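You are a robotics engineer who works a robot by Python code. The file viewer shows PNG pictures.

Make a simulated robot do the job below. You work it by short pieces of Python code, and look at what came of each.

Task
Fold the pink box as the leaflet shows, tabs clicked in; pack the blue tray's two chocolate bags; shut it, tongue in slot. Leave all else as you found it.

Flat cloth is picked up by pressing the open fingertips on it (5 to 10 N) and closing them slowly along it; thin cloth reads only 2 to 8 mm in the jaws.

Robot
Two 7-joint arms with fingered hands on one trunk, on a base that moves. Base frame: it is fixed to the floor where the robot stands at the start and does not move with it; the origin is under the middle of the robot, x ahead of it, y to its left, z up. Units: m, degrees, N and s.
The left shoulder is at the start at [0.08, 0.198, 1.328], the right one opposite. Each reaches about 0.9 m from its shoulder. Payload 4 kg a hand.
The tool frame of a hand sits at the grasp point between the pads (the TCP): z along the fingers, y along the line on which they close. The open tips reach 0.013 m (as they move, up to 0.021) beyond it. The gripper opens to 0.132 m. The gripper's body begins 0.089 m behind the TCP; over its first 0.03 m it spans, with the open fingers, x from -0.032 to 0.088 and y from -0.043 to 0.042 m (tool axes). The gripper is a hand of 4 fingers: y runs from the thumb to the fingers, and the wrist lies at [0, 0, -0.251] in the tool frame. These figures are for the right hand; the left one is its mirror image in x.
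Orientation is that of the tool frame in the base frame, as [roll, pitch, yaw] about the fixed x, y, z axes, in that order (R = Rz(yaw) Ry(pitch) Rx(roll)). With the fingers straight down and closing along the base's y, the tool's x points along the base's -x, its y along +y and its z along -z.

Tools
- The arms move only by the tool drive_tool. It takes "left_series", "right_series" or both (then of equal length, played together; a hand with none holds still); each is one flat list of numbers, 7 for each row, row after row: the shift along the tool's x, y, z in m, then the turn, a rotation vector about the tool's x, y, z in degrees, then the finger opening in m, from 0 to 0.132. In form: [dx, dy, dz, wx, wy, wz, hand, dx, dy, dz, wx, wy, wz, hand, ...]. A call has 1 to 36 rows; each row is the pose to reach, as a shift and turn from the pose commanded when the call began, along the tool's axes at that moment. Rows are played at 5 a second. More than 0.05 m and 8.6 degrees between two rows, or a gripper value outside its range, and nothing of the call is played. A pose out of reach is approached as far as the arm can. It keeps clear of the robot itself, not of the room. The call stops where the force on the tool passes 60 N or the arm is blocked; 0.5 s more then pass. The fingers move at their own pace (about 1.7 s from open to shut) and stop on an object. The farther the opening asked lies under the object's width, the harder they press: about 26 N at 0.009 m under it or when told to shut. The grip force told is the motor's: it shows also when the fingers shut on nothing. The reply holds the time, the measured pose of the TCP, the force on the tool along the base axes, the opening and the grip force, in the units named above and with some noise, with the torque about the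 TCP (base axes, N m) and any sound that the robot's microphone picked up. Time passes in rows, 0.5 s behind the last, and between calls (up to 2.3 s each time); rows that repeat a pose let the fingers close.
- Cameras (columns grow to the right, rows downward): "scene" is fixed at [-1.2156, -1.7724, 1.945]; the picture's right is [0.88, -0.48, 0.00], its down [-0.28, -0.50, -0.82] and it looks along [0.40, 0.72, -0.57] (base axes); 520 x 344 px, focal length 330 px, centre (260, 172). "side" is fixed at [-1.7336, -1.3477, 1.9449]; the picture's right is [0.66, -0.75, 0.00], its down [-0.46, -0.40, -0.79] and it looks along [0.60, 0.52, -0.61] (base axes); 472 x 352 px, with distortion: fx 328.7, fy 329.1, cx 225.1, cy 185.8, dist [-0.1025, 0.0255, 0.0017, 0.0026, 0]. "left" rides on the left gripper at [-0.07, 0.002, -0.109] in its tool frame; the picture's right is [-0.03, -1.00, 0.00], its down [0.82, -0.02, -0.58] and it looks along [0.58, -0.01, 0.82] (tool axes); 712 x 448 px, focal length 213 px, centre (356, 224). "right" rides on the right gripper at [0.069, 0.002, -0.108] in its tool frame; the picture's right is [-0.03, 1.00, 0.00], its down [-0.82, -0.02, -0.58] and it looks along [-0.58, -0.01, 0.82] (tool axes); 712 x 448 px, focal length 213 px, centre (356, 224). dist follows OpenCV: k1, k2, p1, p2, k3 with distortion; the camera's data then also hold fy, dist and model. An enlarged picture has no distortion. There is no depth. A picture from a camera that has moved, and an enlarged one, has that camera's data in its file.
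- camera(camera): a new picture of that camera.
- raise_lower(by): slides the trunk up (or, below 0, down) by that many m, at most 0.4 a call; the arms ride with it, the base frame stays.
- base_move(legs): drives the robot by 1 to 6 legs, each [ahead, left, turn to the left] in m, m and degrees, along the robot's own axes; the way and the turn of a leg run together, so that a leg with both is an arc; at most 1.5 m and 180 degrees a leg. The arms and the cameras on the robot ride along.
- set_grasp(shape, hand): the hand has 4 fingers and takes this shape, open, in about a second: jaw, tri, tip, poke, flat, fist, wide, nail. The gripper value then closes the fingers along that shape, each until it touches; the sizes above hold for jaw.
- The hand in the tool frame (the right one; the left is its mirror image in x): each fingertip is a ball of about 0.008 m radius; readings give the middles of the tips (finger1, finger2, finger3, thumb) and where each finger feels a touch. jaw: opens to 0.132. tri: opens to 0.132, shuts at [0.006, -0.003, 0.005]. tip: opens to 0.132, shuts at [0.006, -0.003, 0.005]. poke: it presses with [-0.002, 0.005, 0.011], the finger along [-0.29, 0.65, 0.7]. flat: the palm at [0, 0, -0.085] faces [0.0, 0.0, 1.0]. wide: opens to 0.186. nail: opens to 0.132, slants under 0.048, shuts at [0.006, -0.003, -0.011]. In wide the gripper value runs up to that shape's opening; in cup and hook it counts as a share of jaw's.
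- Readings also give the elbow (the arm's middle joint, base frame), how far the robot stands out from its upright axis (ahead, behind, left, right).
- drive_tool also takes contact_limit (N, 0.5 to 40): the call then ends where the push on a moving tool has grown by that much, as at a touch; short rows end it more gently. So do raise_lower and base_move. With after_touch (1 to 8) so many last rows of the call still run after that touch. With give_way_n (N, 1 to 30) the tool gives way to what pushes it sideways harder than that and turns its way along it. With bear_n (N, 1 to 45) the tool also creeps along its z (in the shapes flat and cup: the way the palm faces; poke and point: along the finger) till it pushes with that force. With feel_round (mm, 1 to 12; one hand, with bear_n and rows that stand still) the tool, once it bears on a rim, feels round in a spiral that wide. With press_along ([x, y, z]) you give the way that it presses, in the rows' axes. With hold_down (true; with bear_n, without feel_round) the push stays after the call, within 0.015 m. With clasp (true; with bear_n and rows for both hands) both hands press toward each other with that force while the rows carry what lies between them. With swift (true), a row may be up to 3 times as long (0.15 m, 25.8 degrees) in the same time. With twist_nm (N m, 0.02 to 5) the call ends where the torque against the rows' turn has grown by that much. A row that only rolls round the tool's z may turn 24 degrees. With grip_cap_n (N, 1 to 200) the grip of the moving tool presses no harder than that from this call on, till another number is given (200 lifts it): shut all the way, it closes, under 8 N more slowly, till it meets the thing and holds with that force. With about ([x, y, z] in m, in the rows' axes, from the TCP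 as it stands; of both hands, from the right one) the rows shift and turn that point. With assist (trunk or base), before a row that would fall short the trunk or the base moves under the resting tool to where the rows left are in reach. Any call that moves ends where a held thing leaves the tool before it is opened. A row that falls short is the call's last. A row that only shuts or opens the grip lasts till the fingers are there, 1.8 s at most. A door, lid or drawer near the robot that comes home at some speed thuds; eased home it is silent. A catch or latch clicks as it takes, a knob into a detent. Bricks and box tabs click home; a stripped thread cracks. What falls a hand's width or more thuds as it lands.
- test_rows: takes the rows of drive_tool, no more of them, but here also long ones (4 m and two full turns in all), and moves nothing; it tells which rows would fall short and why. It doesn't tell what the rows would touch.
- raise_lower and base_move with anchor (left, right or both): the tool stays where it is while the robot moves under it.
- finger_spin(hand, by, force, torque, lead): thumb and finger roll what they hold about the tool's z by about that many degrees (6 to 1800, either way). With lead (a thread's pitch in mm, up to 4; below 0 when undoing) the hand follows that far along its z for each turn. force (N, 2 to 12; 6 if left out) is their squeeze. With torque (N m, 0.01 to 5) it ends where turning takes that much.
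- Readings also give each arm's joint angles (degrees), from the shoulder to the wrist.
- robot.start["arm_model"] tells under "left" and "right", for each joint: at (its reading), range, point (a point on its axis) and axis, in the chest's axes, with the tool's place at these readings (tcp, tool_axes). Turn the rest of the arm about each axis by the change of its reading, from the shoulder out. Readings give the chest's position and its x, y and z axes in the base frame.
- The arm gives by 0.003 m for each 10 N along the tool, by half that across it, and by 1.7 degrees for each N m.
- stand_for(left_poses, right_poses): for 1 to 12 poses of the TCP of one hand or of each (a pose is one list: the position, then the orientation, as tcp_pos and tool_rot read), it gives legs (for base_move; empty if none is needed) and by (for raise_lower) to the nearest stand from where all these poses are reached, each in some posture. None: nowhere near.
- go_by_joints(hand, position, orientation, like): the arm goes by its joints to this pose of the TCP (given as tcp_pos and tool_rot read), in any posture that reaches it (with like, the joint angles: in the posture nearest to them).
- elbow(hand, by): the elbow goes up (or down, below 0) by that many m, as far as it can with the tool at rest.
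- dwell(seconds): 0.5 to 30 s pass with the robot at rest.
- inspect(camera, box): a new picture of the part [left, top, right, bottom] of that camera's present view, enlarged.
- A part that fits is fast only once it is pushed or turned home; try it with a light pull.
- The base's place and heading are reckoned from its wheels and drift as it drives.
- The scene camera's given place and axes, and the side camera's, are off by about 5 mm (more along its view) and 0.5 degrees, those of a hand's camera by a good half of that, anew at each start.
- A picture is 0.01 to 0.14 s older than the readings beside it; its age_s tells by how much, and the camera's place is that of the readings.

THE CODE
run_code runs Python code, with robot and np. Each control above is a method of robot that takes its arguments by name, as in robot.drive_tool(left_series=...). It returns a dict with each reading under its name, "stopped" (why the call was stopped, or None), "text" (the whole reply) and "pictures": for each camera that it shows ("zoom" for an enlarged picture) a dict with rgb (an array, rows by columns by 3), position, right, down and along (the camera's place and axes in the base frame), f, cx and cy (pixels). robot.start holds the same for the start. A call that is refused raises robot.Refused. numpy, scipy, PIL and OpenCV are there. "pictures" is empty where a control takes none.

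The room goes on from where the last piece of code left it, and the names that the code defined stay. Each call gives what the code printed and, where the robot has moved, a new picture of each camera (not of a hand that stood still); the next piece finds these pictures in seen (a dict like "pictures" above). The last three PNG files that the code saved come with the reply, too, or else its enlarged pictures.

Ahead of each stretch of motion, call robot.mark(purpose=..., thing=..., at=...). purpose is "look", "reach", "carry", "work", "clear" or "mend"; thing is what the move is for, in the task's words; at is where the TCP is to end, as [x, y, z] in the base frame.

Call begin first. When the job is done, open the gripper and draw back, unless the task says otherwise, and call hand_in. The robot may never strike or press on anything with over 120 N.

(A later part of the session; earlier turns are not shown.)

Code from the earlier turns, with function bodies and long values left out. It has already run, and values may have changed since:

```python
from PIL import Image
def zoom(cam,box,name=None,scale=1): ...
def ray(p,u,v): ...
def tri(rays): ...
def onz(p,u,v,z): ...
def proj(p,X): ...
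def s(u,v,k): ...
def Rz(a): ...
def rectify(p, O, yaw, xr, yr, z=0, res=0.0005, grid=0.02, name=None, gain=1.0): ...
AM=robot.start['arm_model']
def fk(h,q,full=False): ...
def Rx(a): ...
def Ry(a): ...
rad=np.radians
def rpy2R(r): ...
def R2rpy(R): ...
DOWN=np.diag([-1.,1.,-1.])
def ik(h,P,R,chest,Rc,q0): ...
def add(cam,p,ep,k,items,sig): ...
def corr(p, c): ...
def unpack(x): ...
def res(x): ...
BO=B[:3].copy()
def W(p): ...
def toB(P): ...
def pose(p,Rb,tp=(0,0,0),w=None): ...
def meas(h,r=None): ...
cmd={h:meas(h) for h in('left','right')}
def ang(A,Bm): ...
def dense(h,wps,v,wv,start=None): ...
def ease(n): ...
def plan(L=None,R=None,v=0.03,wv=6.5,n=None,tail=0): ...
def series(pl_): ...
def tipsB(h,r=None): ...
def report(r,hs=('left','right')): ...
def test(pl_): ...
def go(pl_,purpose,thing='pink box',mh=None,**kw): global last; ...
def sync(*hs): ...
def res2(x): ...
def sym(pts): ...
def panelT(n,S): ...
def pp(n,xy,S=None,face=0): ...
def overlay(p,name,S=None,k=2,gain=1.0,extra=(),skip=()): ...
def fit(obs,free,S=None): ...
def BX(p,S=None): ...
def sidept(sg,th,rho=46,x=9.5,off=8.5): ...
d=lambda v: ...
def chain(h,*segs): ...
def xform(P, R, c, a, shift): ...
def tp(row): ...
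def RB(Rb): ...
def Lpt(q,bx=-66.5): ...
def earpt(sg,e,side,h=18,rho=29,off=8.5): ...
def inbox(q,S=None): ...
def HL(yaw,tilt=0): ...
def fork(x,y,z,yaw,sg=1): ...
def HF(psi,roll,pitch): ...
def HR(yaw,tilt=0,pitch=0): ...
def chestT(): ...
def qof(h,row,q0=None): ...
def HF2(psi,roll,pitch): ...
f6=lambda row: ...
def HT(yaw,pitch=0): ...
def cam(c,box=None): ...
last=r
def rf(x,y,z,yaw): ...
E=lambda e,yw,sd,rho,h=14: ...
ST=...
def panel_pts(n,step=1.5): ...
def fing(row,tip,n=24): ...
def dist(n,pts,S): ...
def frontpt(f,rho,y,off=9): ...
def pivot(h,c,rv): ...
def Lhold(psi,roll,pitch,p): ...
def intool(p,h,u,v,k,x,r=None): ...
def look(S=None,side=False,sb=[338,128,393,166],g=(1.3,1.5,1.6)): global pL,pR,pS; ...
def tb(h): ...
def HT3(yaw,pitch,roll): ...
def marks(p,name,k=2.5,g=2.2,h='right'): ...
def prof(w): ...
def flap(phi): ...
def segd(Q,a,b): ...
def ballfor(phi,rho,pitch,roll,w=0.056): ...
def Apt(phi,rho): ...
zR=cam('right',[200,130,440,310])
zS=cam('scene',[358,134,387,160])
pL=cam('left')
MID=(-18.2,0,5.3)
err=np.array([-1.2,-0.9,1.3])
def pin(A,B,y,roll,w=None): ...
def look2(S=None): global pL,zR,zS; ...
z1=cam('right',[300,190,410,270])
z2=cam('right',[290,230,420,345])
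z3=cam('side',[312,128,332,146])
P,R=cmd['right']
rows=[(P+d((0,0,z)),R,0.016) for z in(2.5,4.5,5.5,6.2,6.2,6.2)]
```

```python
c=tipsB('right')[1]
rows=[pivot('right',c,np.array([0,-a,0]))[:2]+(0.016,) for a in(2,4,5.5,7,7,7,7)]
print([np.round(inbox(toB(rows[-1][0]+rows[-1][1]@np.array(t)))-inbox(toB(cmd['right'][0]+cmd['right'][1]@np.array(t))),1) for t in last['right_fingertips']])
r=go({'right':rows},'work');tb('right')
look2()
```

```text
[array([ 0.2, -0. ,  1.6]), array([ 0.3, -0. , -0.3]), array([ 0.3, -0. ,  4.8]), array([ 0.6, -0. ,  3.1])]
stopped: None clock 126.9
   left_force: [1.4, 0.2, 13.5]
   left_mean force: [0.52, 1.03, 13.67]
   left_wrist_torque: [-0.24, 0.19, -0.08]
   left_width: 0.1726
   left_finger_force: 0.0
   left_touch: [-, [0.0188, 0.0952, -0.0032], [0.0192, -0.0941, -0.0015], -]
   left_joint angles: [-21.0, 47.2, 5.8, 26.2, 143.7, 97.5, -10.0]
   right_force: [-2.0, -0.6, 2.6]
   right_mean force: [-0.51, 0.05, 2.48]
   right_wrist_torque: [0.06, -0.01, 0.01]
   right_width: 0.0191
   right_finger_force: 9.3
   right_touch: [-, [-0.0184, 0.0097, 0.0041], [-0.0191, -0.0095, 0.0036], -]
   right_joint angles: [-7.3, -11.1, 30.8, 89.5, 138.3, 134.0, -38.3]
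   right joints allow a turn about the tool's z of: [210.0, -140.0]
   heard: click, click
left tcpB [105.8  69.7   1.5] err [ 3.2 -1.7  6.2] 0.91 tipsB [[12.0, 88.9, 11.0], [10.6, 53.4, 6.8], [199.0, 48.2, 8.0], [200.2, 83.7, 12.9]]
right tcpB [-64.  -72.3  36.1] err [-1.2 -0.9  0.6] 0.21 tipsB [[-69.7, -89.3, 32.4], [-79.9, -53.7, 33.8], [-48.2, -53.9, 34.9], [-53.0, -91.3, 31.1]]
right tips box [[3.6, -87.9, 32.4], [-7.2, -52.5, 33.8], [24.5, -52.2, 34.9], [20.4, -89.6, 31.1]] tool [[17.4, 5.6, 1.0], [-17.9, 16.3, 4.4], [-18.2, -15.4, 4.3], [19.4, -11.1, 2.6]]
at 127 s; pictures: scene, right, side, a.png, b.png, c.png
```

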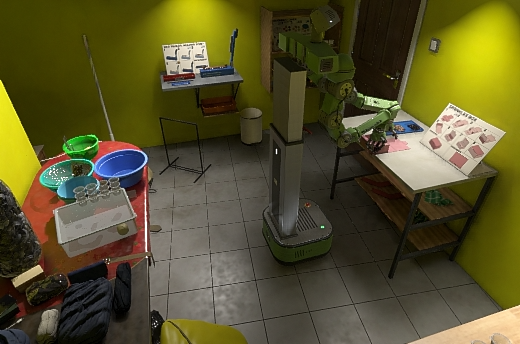

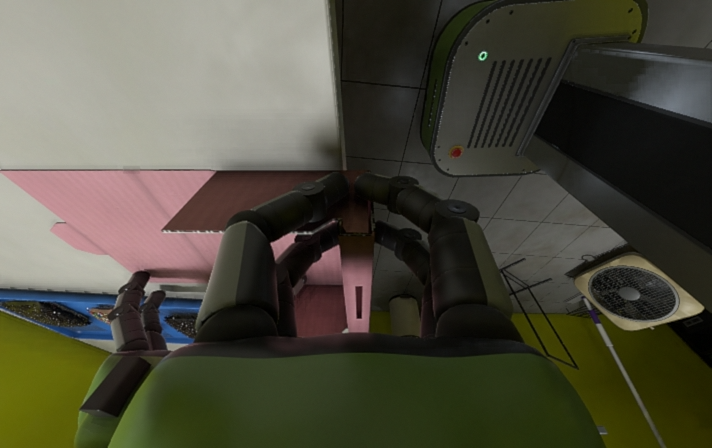

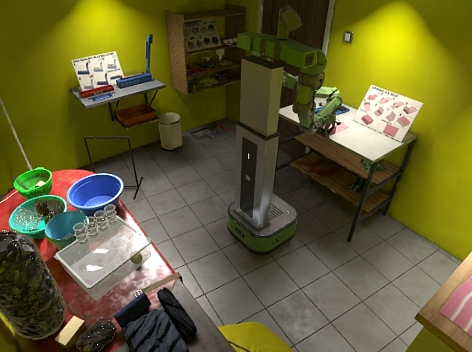

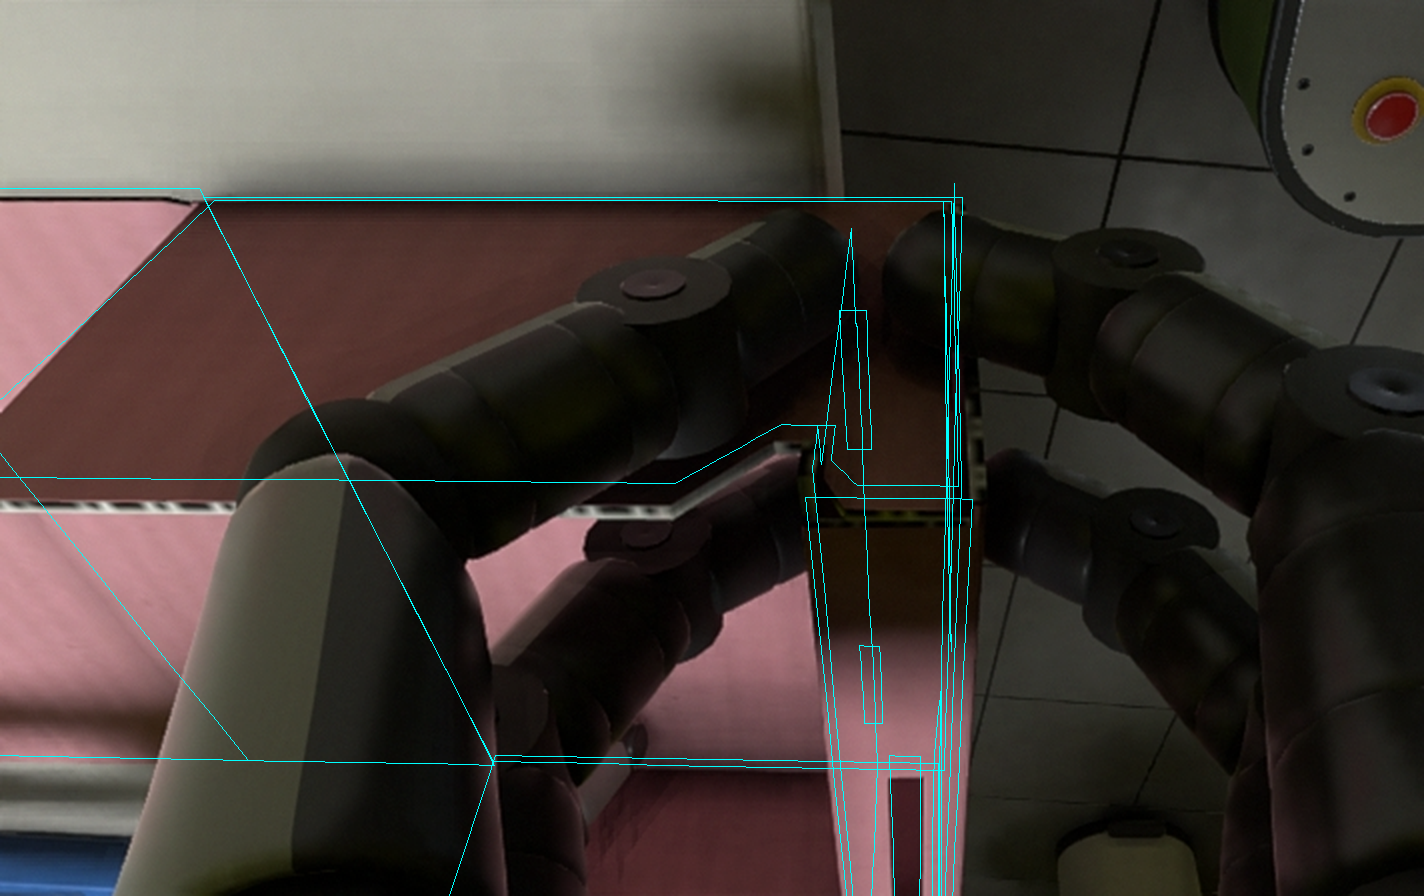

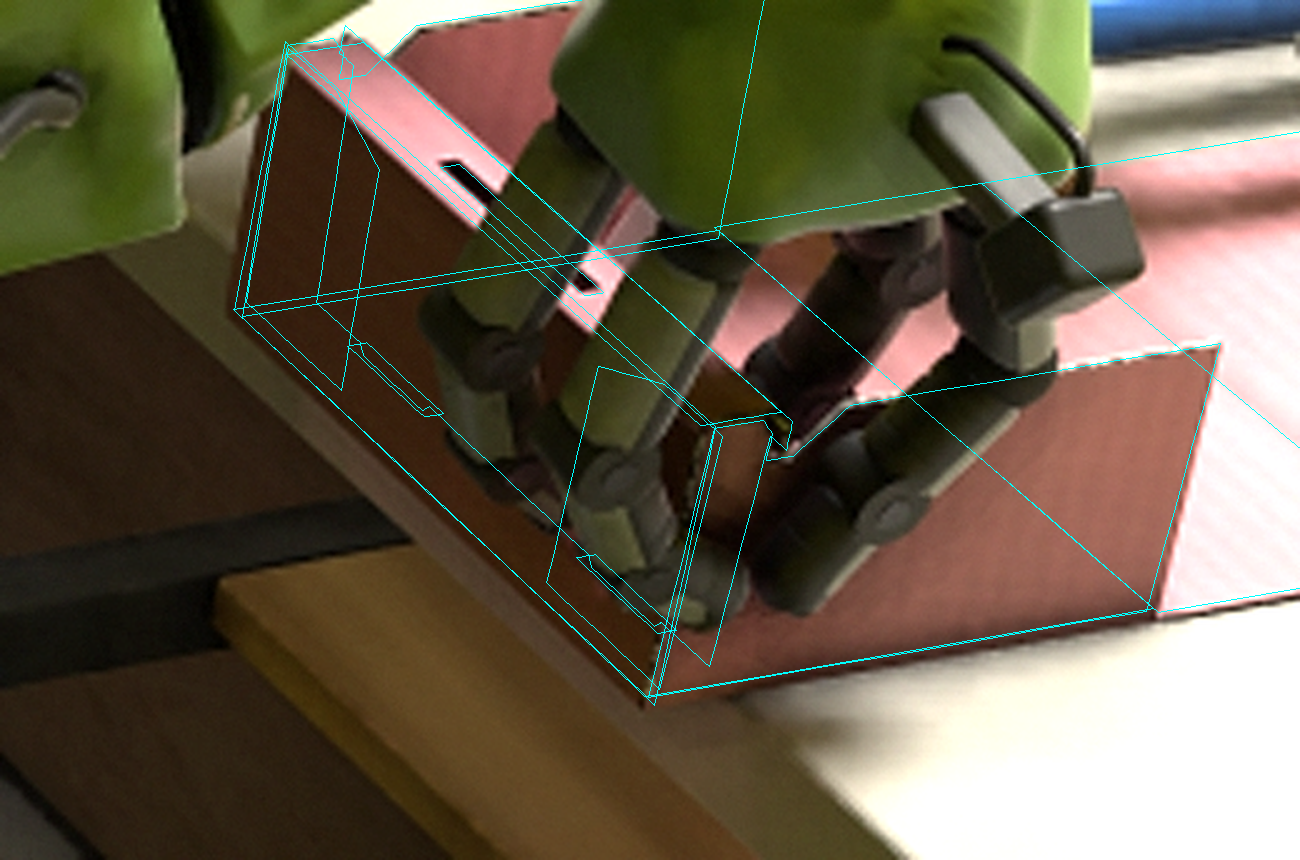

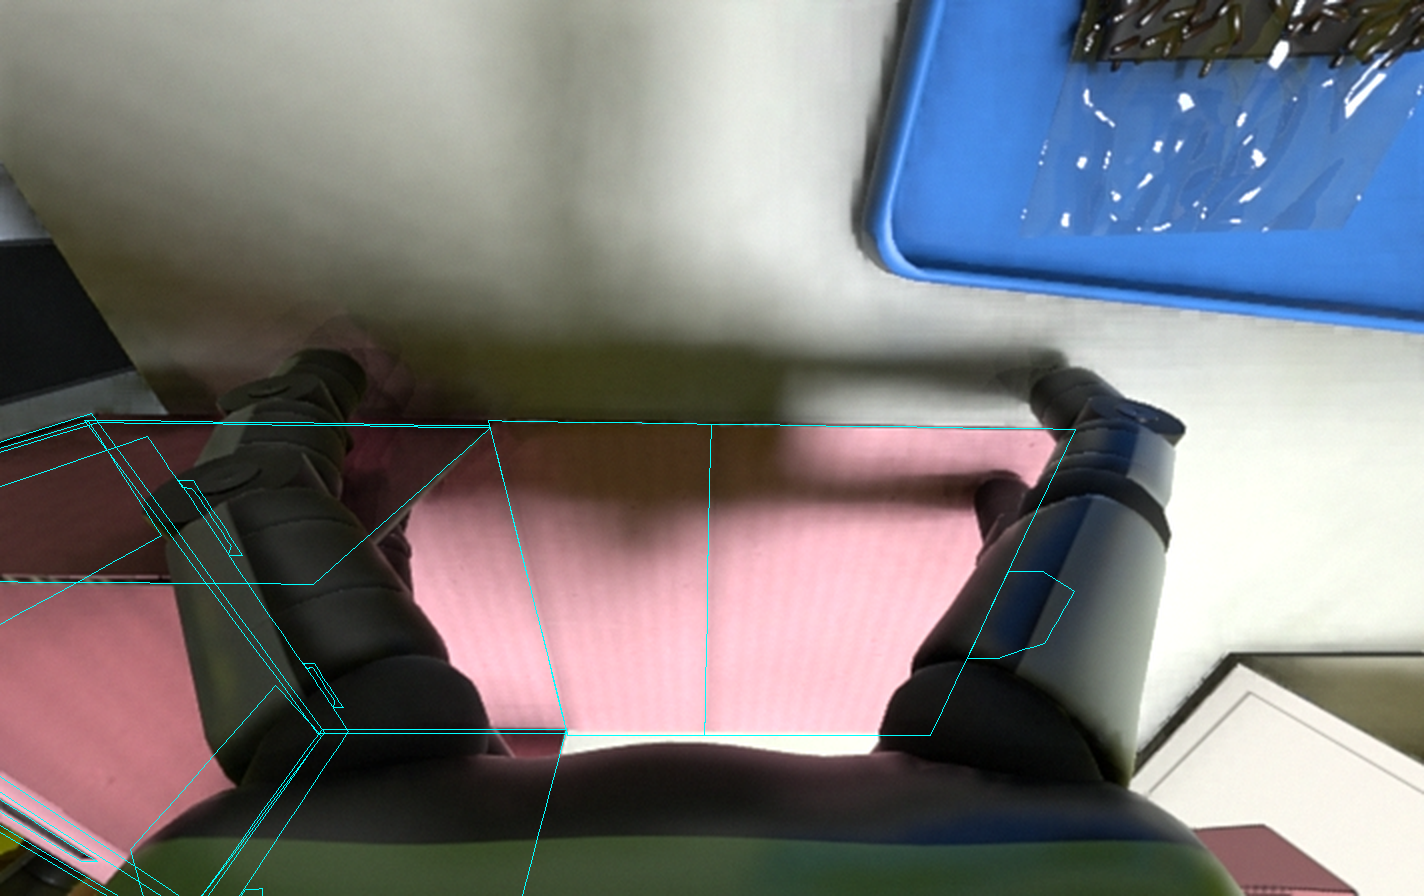

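```python
ST.update(front=90,strip=90,inner=90,sideR=89,sideL=89,earR=90,earL=90)
zT=cam('scene',[385,112,435,145]);zU=cam('side',[305,90,355,128])
for z,n,g in((zT,'a.png',1.4),(zU,'b.png',1.2)):
    Image.fromarray(np.clip(z['rgb']*g,0,255).astype('u1')).resize((int(z['rgb'].shape[1]*2.5),int(z['rgb'].shape[0]*2.5)),Image.LANCZOS).save(n)
z=cam('scene',[270,120,450,270]);Image.fromarray(np.clip(z['rgb']*2.0,0,255).astype('u1')).resize((int(z['rgb'].shape[1]*2.5),int(z['rgb'].shape[0]*2.5)),Image.LANCZOS).save('c.png');zW=z
print(toB(chestT()[0]))
```

```text
[-511.0735   39.6972  530.2922]
at 127 s; pictures: a.png, b.png, c.png
```

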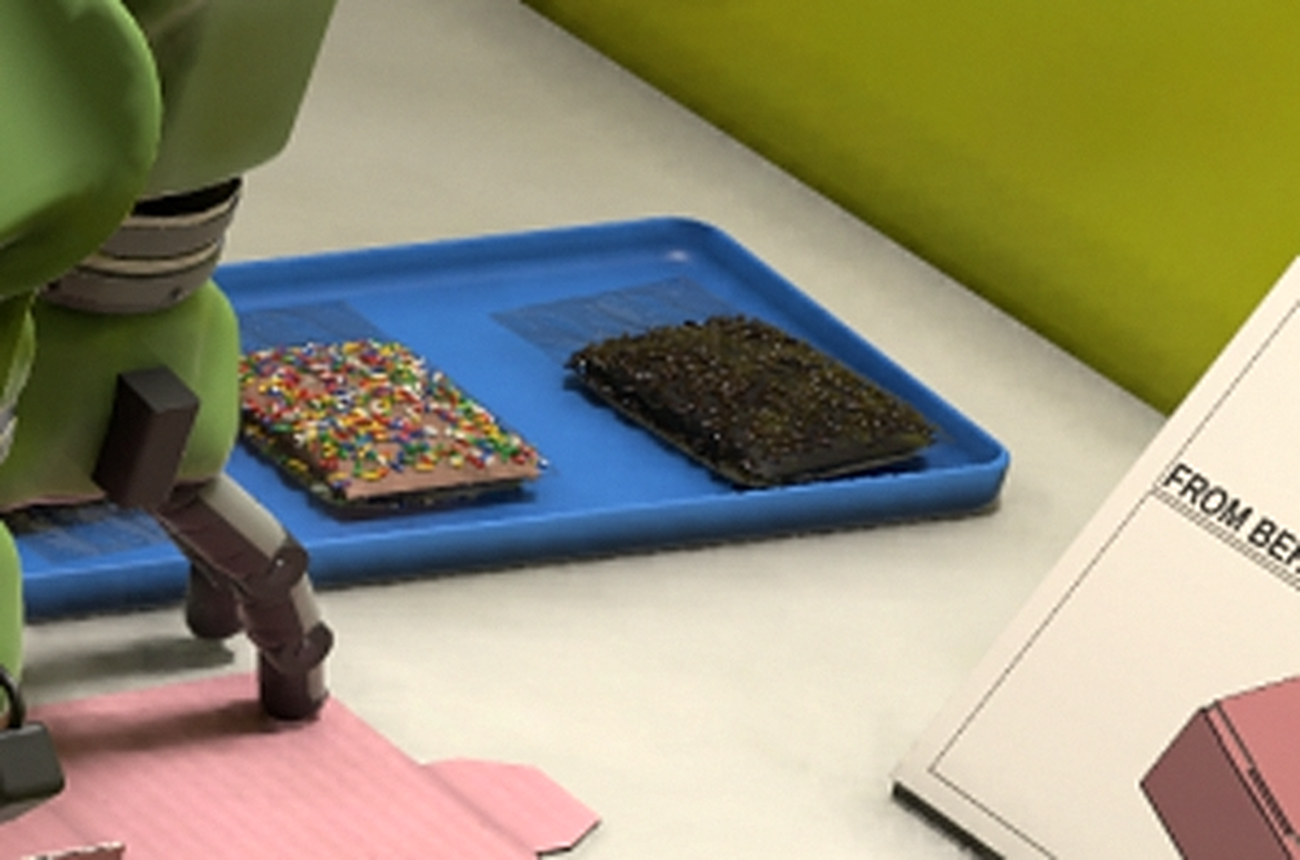

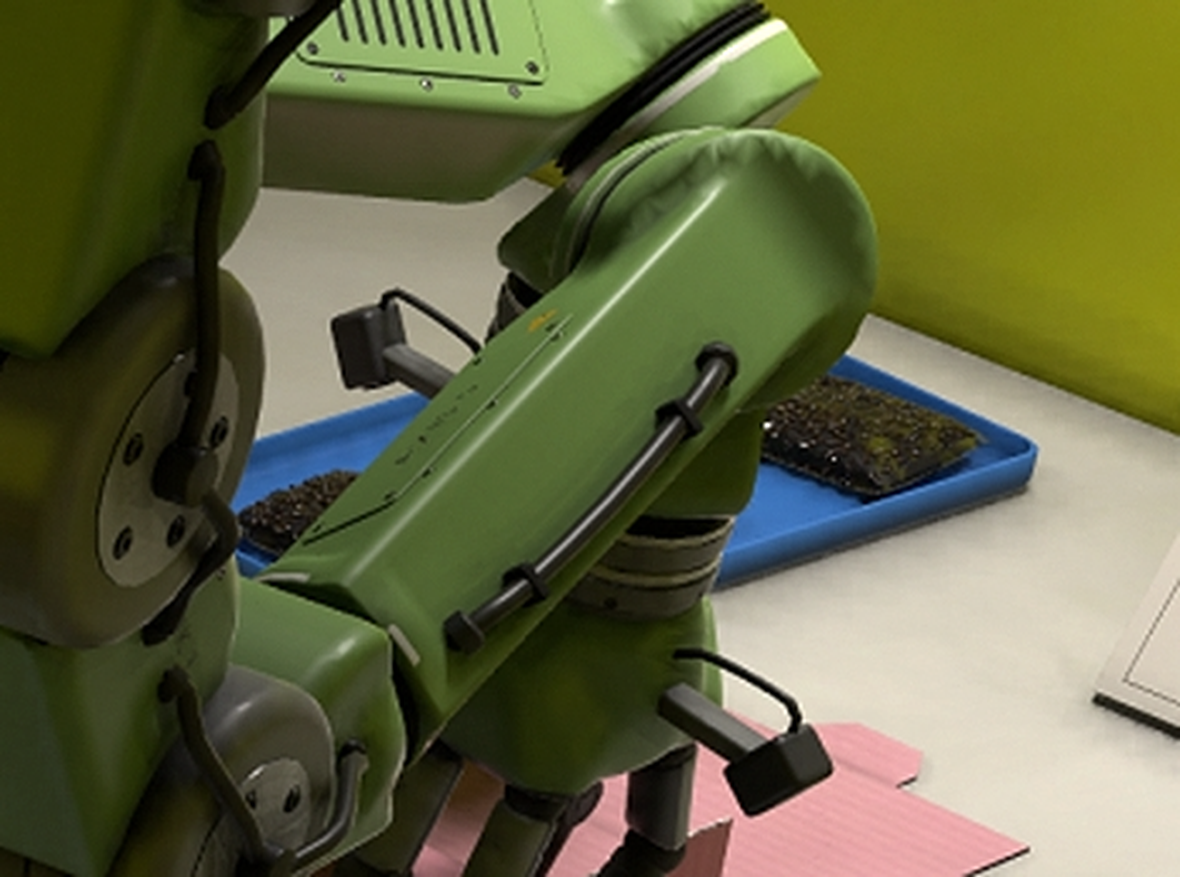

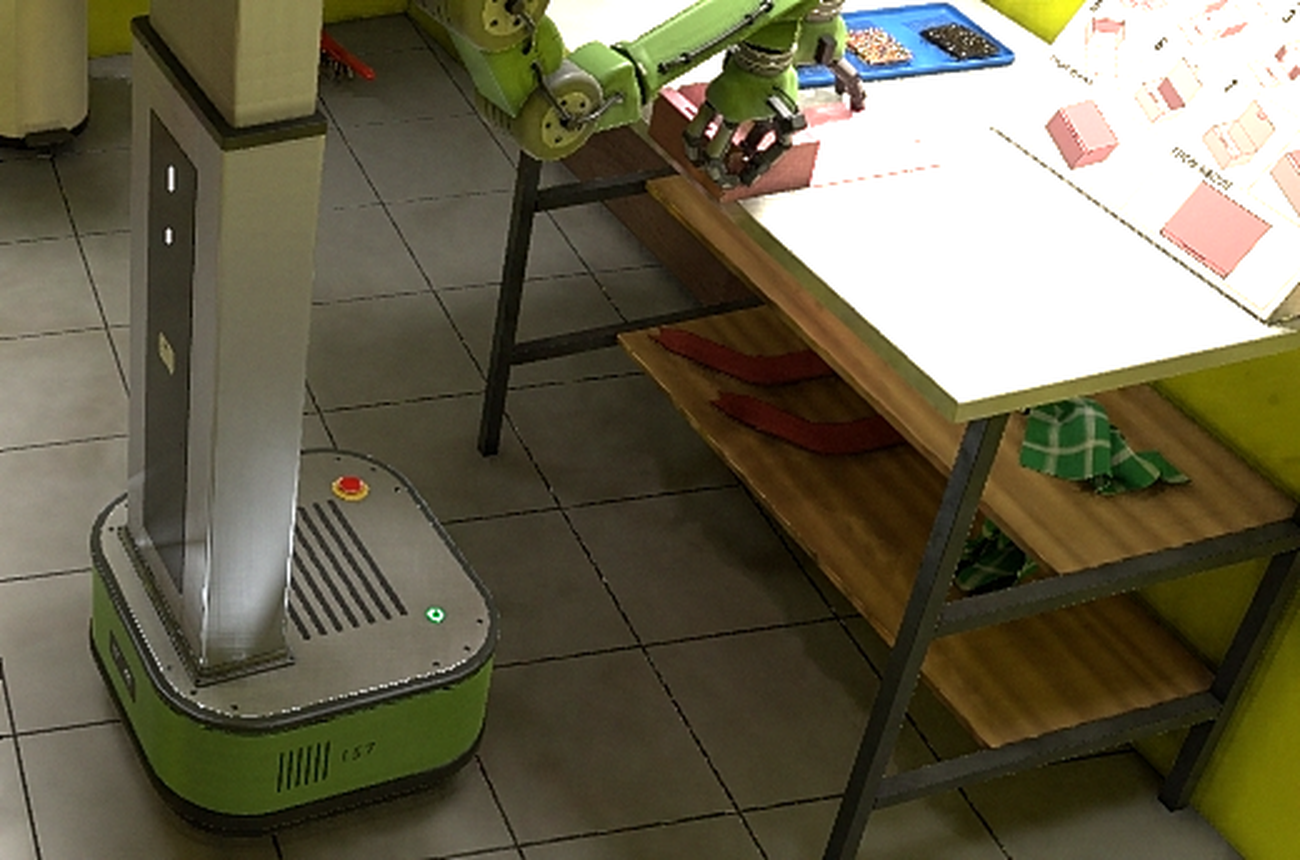

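```python
def oB(p,u,v,z,k=2.5): return np.round(toB(onz(p,*s(u,v,k),BO[2]+z/1000)),1)
print('far bag',[oB(zT,u,v,10).tolist() for u,v in[(570,362),(748,480),(937,437),(742,320)]])
print('flap',[oB(zT,u,v,8).tolist() for u,v in[(493,316),(690,277)]])
print('rainbow',[oB(zT,u,v,10).tolist() for u,v in[(347,498),(542,472),(385,342)]])
print('tray',[oB(zT,u,v,17).tolist() for u,v in[(1003,458),(690,220),(300,555)]],'leaflet',oB(zT,893,790,-2.5),'wall',oB(zT,1165,415,-2.5))
print('tri bag corner',[ (np.round(toB(x[0]),1),np.round(x[1],4)) for x in [tri([ray(zT,*s(937,437,2.5)),ray(zU,*s(980,437,2.5))]),tri([ray(zT,*s(748,480,2.5)),ray(zU,*s(880,492,2.5))])]])
print('leg feet',oB(zW,487,452,-800.6),oB(zW,1172,805,-800.6),'base front',oB(zW,490,720,-780))
for z in(-620,-590,-560,-530,-500): print(z,oB(zW,620,335,z),oB(zW,995,745,z),oB(zW,650,183,z+300),oB(zW,1060,572,z+300))
c0,Rc=chestT()
for adv in(0.12,0.15,0.17,0.19):
  for dz in(0,-0.1,-0.18,-0.25):
    c=c0+Rc[:,0]*adv+[0,0,dz]
    out=[]
    for pt in(0,5):
        row=pose((425,160,10),Ry(rad(-pt))@Rz(rad(90))@DOWN);q,e=ik('left',row[0],row[1],c,Rc,np.array(last['left_joint angles']));out.append((round(e,1),round(q[3])))
    P,R=cmd['right'];q,e=ik('right',P+d((45,0,0)),R,c,Rc,np.array(last['right_joint angles']))
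    print(adv,dz,'L',out,'R',round(e,1),np.round(q))
```

```text
far bag [[382.2, 182.7, 10.0], [383.5, 107.4, 10.0], [449.9, 112.7, 10.0], [445.2, 189.7, 10.0]]
flap [[382.5, 216.9, 8.0], [451.8, 220.4, 8.0]]
rainbow [[272.2, 132.4, 10.0], [332.7, 128.9, 10.0], [340.3, 209.3, 10.0]]
tray [[448.1, 86.1, 17.0], [461.7, 236.8, 17.0], [230.4, 97.7, 17.0]] leaflet [325.1 -31.3  -2.5] wall [538.9 123.   -2.5]
tri bag corner [(array([443. , 105.9,  14.9]), array([0.0004, 0.0004])), (array([377. , 100.6,  14. ]), array([0.0004, 0.0004]))]
leg feet [   3.6  446.8 -800.6] [ 514.8 -458.1 -800.6] base front [-263.4  -82.4 -780. ]
-620 [ 214.3  452.6 -620. ] [ 212.9 -426.7 -620. ] [ 195.  424. -320.] [ 193.1 -438.8 -320. ]
-590 [ 188.8  417.6 -590. ] [ 187.4 -446.7 -590. ] [ 164.7  382.4 -290. ] [ 162.8 -462.7 -290. ]
-560 [ 163.3  382.6 -560. ] [ 161.9 -466.8 -560. ] [ 134.4  340.9 -260. ] [ 132.5 -486.6 -260. ]
-530 [ 137.8  347.7 -530. ] [ 136.5 -486.8 -530. ] [ 104.   299.3 -230. ] [ 102.2 -510.5 -230. ]
-500 [ 112.4  312.7 -500. ] [ 111.  -506.8 -500. ] [  73.7  257.7 -200. ] [  71.9 -534.4 -200. ]
0.12 0 L [(np.float64(99.3), 19), (np.float64(87.7), 19)] R 0.0 [ -9. -24.  32. 102. 138. 135. -37.]
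0.12 -0.1 L [(np.float64(76.3), 19), (np.float64(63.7), 19)] R 0.0 [ -9. -39.  66.  92. 122. 156. -52.]
0.12 -0.18 L [(np.float64(65.8), 19), (np.float64(52.7), 19)] R 5.3 [ -9. -52.  94.  81. 115. 163. -58.]
0.12 -0.25 L [(np.float64(61.8), 19), (np.float64(48.4), 19)] R 43.3 [ -9. -57.  94.  95. 116. 163. -57.]
0.15 0 L [(np.float64(79.5), 19), (np.float64(67.5), 19)] R 0.0 [-10. -30.  31. 108. 138. 134. -36.]
0.15 -0.1 L [(np.float64(57.0), 19), (np.float64(44.1), 19)] R 0.0 [-10. -45.  65.  99. 122. 156. -51.]
0.15 -0.18 L [(np.float64(46.7), 19), (np.float64(33.5), 19)] R 4.3 [-10. -61.  94.  89. 115. 163. -57.]
0.15 -0.25 L [(np.float64(42.9), 19), (np.float64(29.5), 19)] R 41.1 [-10. -65.  94. 103. 116. 163. -56.]
0.17 0 L [(np.float64(66.6), 19), (np.float64(54.4), 19)] R 0.0 [-11. -33.  30. 111. 139. 133. -34.]
0.17 -0.1 L [(np.float64(44.3), 19), (np.float64(31.3), 19)] R 0.0 [-11. -48.  64. 104. 122. 155. -50.]
0.17 -0.18 L [(np.float64(34.2), 19), (np.float64(20.8), 19)] R 3.5 [-11. -65.  94.  94. 115. 163. -57.]
0.17 -0.25 L [(np.float64(30.5), 19), (np.float64(17.0), 19)] R 44.1 [-11. -65.  94. 102. 116. 163. -55.]
0.19 0 L [(np.float64(53.8), 19), (np.float64(41.5), 19)] R 0.0 [-12. -36.  29. 115. 140. 132. -33.]
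0.19 -0.1 L [(np.float64(31.8), 19), (np.float64(18.7), 19)] R 0.0 [-12. -51.  62. 109. 122. 155. -49.]
0.19 -0.18 L [(np.float64(21.7), 19), (np.float64(8.3), 19)] R 11.9 [-12. -65.  85. 104. 115. 163. -55.]
0.19 -0.25 L [(np.float64(18.1), 19), (np.float64(4.5), 19)] R 51.7 [-13. -65.  86. 112. 116. 163. -53.]
at 127 s; pictures: none, as the robot has not moved
```

```python
qL0=np.array(last['left_joint angles']);qR0=np.array(last['right_joint angles'])
def standT(adv,lat,turn,dz): return c0+Rc[:,0]*adv+Rc[:,1]*lat+[0,0,dz],Rz(rad(turn))@Rc
DL=lambda yaw=0,pt=0,ro=0: Rz(rad(yaw))@Rx(rad(ro))@Ry(rad(-pt))@Rz(rad(90))@DOWN
for adv,lat,turn,dz in[(0.24,0,0,0),(0.27,0,0,0),(0.24,0,0,-0.08),(0.2,0,-15,0),(0.23,0,-15,0),(0.25,0,-15,0),(0.2,0,-15,-0.08),(0.22,0,-15,-0.06),(0.22,0,-25,0),(0.24,0,-20,0)]:
    c,Rq=standT(adv,lat,turn,dz);o=[]
    for p in[(409,141,10),(218,185,10),(45,20,10),(45,20,130)]:
        row=pose(p,DL());q,e=ik('left',row[0],row[1],c,Rq,qL0);o.append((round(float(e),1),np.round(q).astype(int).tolist()))
    P,R=cmd['right'];q,e=ik('right',P+d((45,0,0)),R,c,Rq,qR0)
    print((adv,lat,turn,dz),'R',round(e,1),np.round(q));print('    L',o)
print(AM['left']['range'])
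```

```text
(0.24, 0, 0, 0) R 0.0 [-15. -44.  25. 124. 143. 126. -26.]
    L [(14.9, [-10, 66, -12, 19, 156, 82, -14]), (0.0, [-9, -3, 36, 68, 136, 126, -36]), (0.0, [-44, -18, 32, 91, 131, 133, -6]), (0.0, [-44, -37, 77, 74, 117, 151, -20])]
(0.27, 0, 0, 0) R 0.0 [-18. -48.  23. 128. 145. 122. -21.]
    L [(0.0, [-11, 54, 0, 23, 153, 92, -17]), (0.0, [-9, -9, 37, 75, 134, 128, -37]), (0.0, [-47, -22, 32, 95, 131, 134, -3]), (0.0, [-47, -42, 77, 79, 116, 152, -17])]
(0.24, 0, 0, -0.08) R 0.0 [-15. -51.  43. 125. 126. 150. -42.]
    L [(0.0, [-10, 60, 4, 20, 148, 102, -22]), (0.0, [-9, -12, 61, 59, 128, 138, -44]), (0.0, [-44, -33, 66, 78, 124, 143, -13]), (12.3, [-44, -44, 94, 70, 107, 163, -31])]
(0.2, 0, -15, 0) R 0.0 [-28. -28.  31. 107. 138. 134. -33.]
    L [(7.1, [7, 66, -12, 19, 156, 84, -17]), (0.0, [10, -12, 50, 60, 139, 121, -37]), (0.0, [-26, -26, 38, 91, 132, 131, -7]), (0.0, [-26, -43, 78, 80, 117, 151, -23])]
(0.23, 0, -15, 0) R 0.0 [-29. -33.  30. 112. 139. 132. -30.]
    L [(0.0, [7, 44, 9, 29, 150, 99, -23]), (0.0, [9, -12, 38, 77, 134, 128, -41]), (0.0, [-30, -29, 36, 97, 132, 131, -4]), (0.0, [-30, -48, 77, 86, 116, 152, -20])]
(0.25, 0, -15, 0) R 0.0 [-31. -36.  28. 116. 140. 131. -28.]
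    L [(0.0, [6, 34, 16, 36, 147, 105, -25]), (0.0, [9, -16, 39, 81, 133, 129, -42]), (0.0, [-33, -29, 32, 102, 131, 132, -1]), (0.0, [-33, -50, 76, 89, 116, 153, -17])]
(0.2, 0, -15, -0.08) R 0.0 [-28. -38.  55. 102. 124. 153. -47.]
    L [(0.0, [7, 50, 14, 25, 145, 108, -27]), (0.0, [10, -15, 63, 61, 127, 138, -48]), (0.0, [-26, -36, 63, 86, 121, 146, -19]), (13.9, [-26, -51, 94, 78, 107, 163, -33])]
(0.22, 0, -15, -0.06) R 0.0 [-29. -38.  46. 109. 127. 149. -42.]
    L [(0.0, [7, 41, 19, 30, 144, 111, -28]), (0.0, [10, -18, 57, 68, 128, 137, -47]), (0.0, [-29, -34, 52, 94, 122, 146, -16]), (2.7, [-29, -54, 94, 78, 107, 163, -31])]
(0.22, 0, -25, 0) R 0.0 [-37. -25.  31. 104. 138. 134. -34.]
    L [(0.0, [19, 34, 17, 36, 147, 105, -28]), (0.0, [23, -16, 39, 80, 134, 129, -45]), (0.0, [-19, -30, 28, 107, 131, 133, -6]), (0.0, [-19, -54, 75, 93, 116, 153, -21])]
(0.24, 0, -20, 0) R 0.0 [-34. -32.  30. 111. 139. 133. -31.]
    L [(0.0, [12, 32, 18, 38, 146, 107, -27]), (0.0, [16, -17, 39, 82, 133, 130, -44]), (0.0, [-27, -30, 29, 106, 131, 133, -3]), (0.0, [-27, -53, 75, 92, 116, 153, -18])]
[[-107.0, 107.0], [-66.0, 124.0], [-26.0, 95.0], [2.0, 147.0], [-164.0, 164.0], [-164.0, 164.0], [-172.0, 172.0]]
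at 127 s; pictures: none, as the robot has not moved
```

```python
P,R=cmd['left']
wl=[(P+d((3,0,25)),R,0.172),(P+d((15,5,75)),R,0.172),pose((175,165,115),DL(-3,0,0),w=0.10)]
pl=plan(L=wl,v=0.022,wv=4,tail=1);n=len(pl['left']);print(n,[round(a[2],3) for a in pl['left']])
for row in pl['left']: print(np.round(toB(row[0])),np.round(qof('left',row)[1],1),end='; ')
P,R=cmd['right'];k0=3
ss=np.r_[np.zeros(k0),(1-np.cos(np.linspace(0,np.pi,n-k0)[1:]))/2,1]
pl['right']=[(P+d((36*t,4*t,0.6*min(1,3*t))),R,0.016) for t in ss]
print(len(pl['right']))
```

```text
12 [0.172, 0.172, 0.172, 0.172, 0.166, 0.154, 0.141, 0.129, 0.116, 0.106, 0.1, 0.1]
[103.  71.   4.] 0.0; [106.  71.  21.] 0.0; [109.  73.  42.] 0.0; [114.  75.  62.] 0.0; [121.  78.  76.] 0.0; [128.  86.  87.] 0.0; [137.  98.  97.] 0.0; [147. 115. 106.] 0.0; [158. 135. 112.] 0.0; [169. 154. 115.] 0.0; [175. 165. 115.] 0.0; [175. 165. 115.] 0.0; 12
at 127 s; pictures: none, as the robot has not moved
```

```python
pl['left']=[(a,b,(0.177 if i<4 else w_)) for i,(a,b,w_) in enumerate(pl['left'])]
r=go(pl,'clear',mh='left',grip_cap_n=15);tb('right');tb('left')
ST.update(x=ST['x']+36,y=ST['y']+4)
pL=cam('left');pS=cam('scene',[355,118,425,166]);pR=cam('right')
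overlay(pL,'a.png',ST,2,1.2);overlay(pS,'b.png',ST,2.5,1.4);overlay(pR,'c.png',ST,2,1.2)
```

```text
stopped: None clock 129.8
   left_force: [0.6, -0.4, 0.0]
   left_wrist_torque: [-0.03, 0.04, -0.02]
   left_width: 0.099
   left_finger_force: 0.2
   left_joint angles: [-7.9, 53.4, 13.5, 24.2, 143.7, 110.5, -31.7]
   right_force: [0.1, 0.1, 2.0]
   right_wrist_torque: [0.02, -0.01, 0.01]
   right_width: 0.0195
   right_finger_force: 5.1
   right_touch: [-, [-0.0177, 0.0093, 0.0037], [-0.018, -0.0093, 0.0033], -]
   right_joint angles: [-7.2, -3.9, 28.9, 83.1, 139.5, 132.0, -37.2]
   left joints allow a turn about the tool's z of: [140.0, -200.0]
   right joints allow a turn about the tool's z of: [210.0, -140.0]
left tcpB [174.3 164.4 113.1] err [-0.7 -0.6 -1.9] 0.58 tipsB [[118.8, 185.2, 106.5], [117.5, 148.5, 106.8], [229.0, 144.2, 107.5], [233.1, 179.2, 108.8]]
right tcpB [-27.4 -67.9  37.1] err [-0.6 -0.5  1. ] 0.21 tipsB [[-37.5, -85.1, 30.6], [-43.3, -49.2, 34.8], [-11.1, -49.8, 36.2], [-13.1, -85.7, 32.0]]
right tips box [[35.8, -83.2, 30.6], [29.4, -47.4, 34.8], [61.5, -47.4, 36.2], [60.1, -83.4, 32.0]] tool [[18.1, 10.0, 3.6], [-17.9, 16.3, 4.4], [-18.0, -15.9, 4.0], [18.2, -14.4, 3.0]]
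left tips box [[187.3, 189.8, 106.5], [186.7, 153.1, 106.8], [298.2, 150.7, 107.5], [301.7, 185.8, 108.8]] tool [[-17.8, 56.5, 6.5], [18.9, 55.9, 5.8], [17.4, -55.7, 5.7], [-17.8, -57.9, 4.8]]
at 130 s; pictures: scene, right, left, side, a.png, b.png, c.png
```

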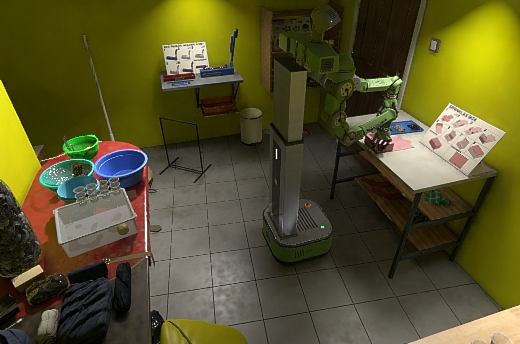

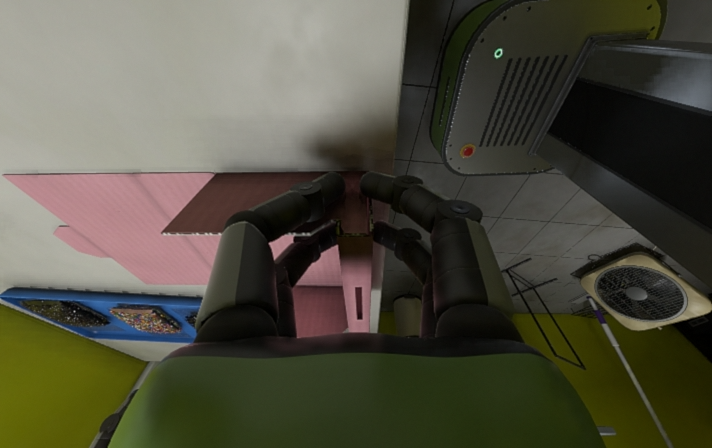

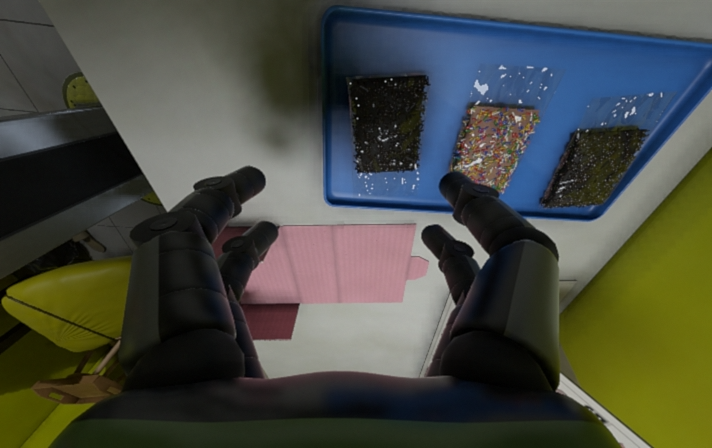

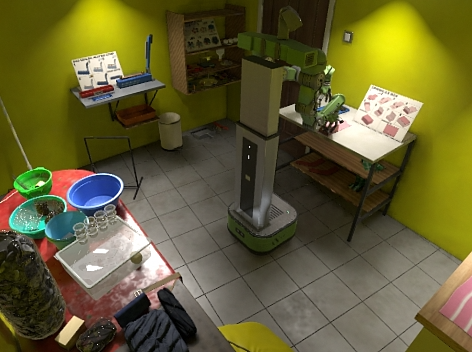

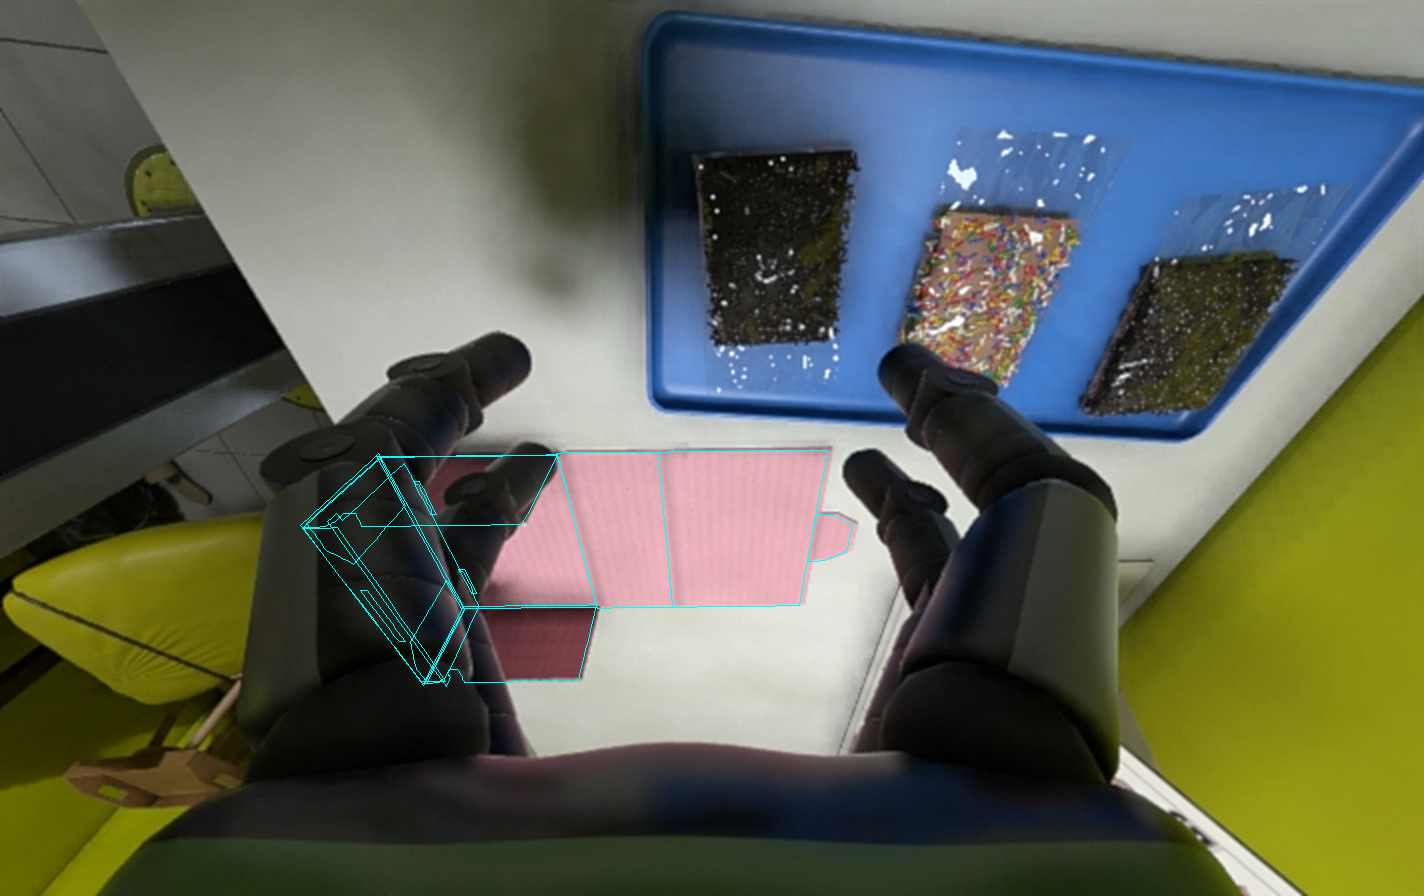

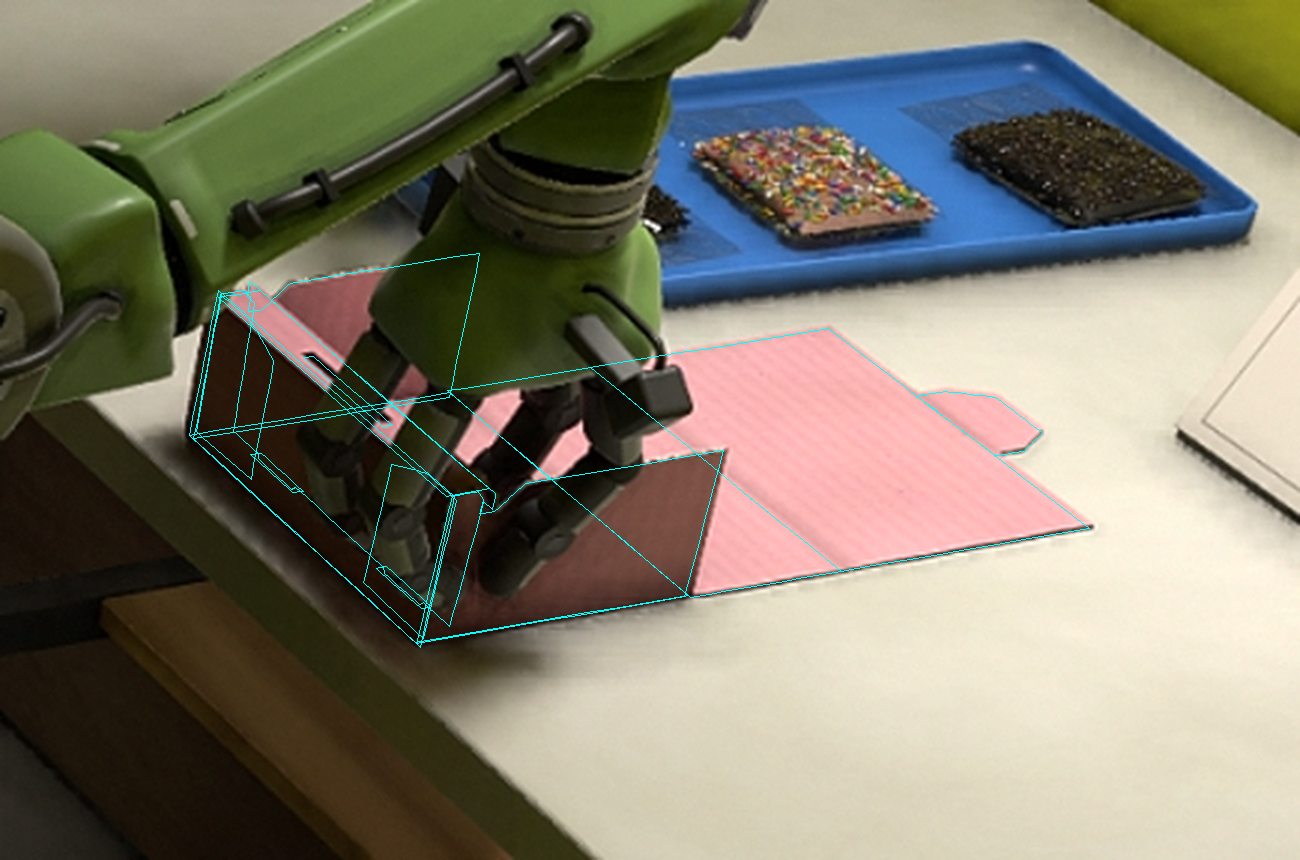

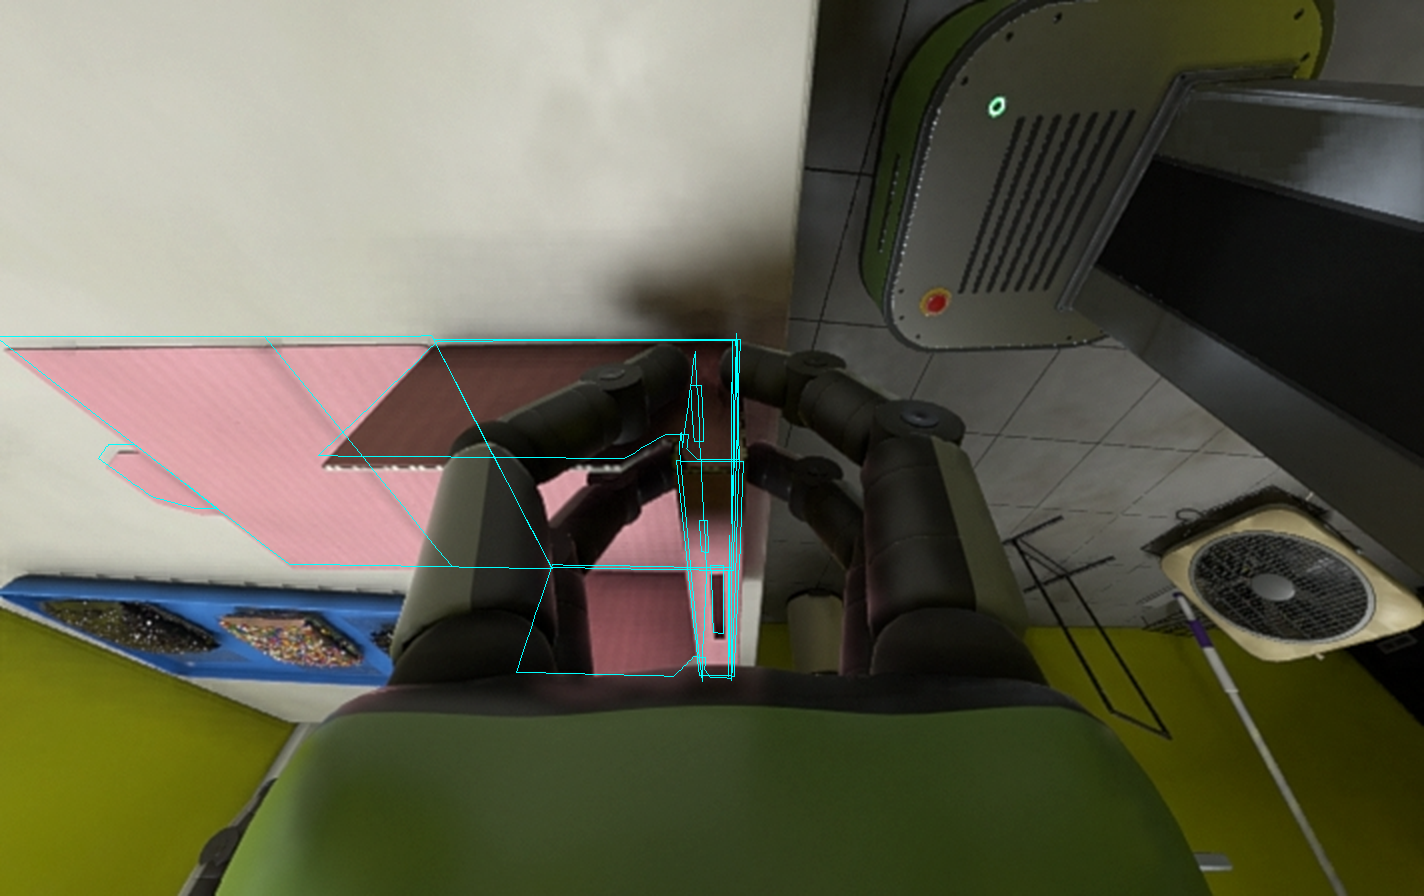

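```python
zN=cam('left',[315,50,465,215]);zF=cam('left',[520,75,712,235]);zT=cam('scene',[404,118,428,136])
for z,n,g,k in((zN,'a.png',1.9,2),(zF,'b.png',1.9,2),(zT,'c.png',1.8,2.5)):
    Image.fromarray(np.clip(z['rgb']*g,0,255).astype('u1')).resize((int(z['rgb'].shape[1]*k),int(z['rgb'].shape[0]*k)),Image.LANCZOS).save(n)
```

```text
at 130 s; pictures: a.png, b.png, c.png
```

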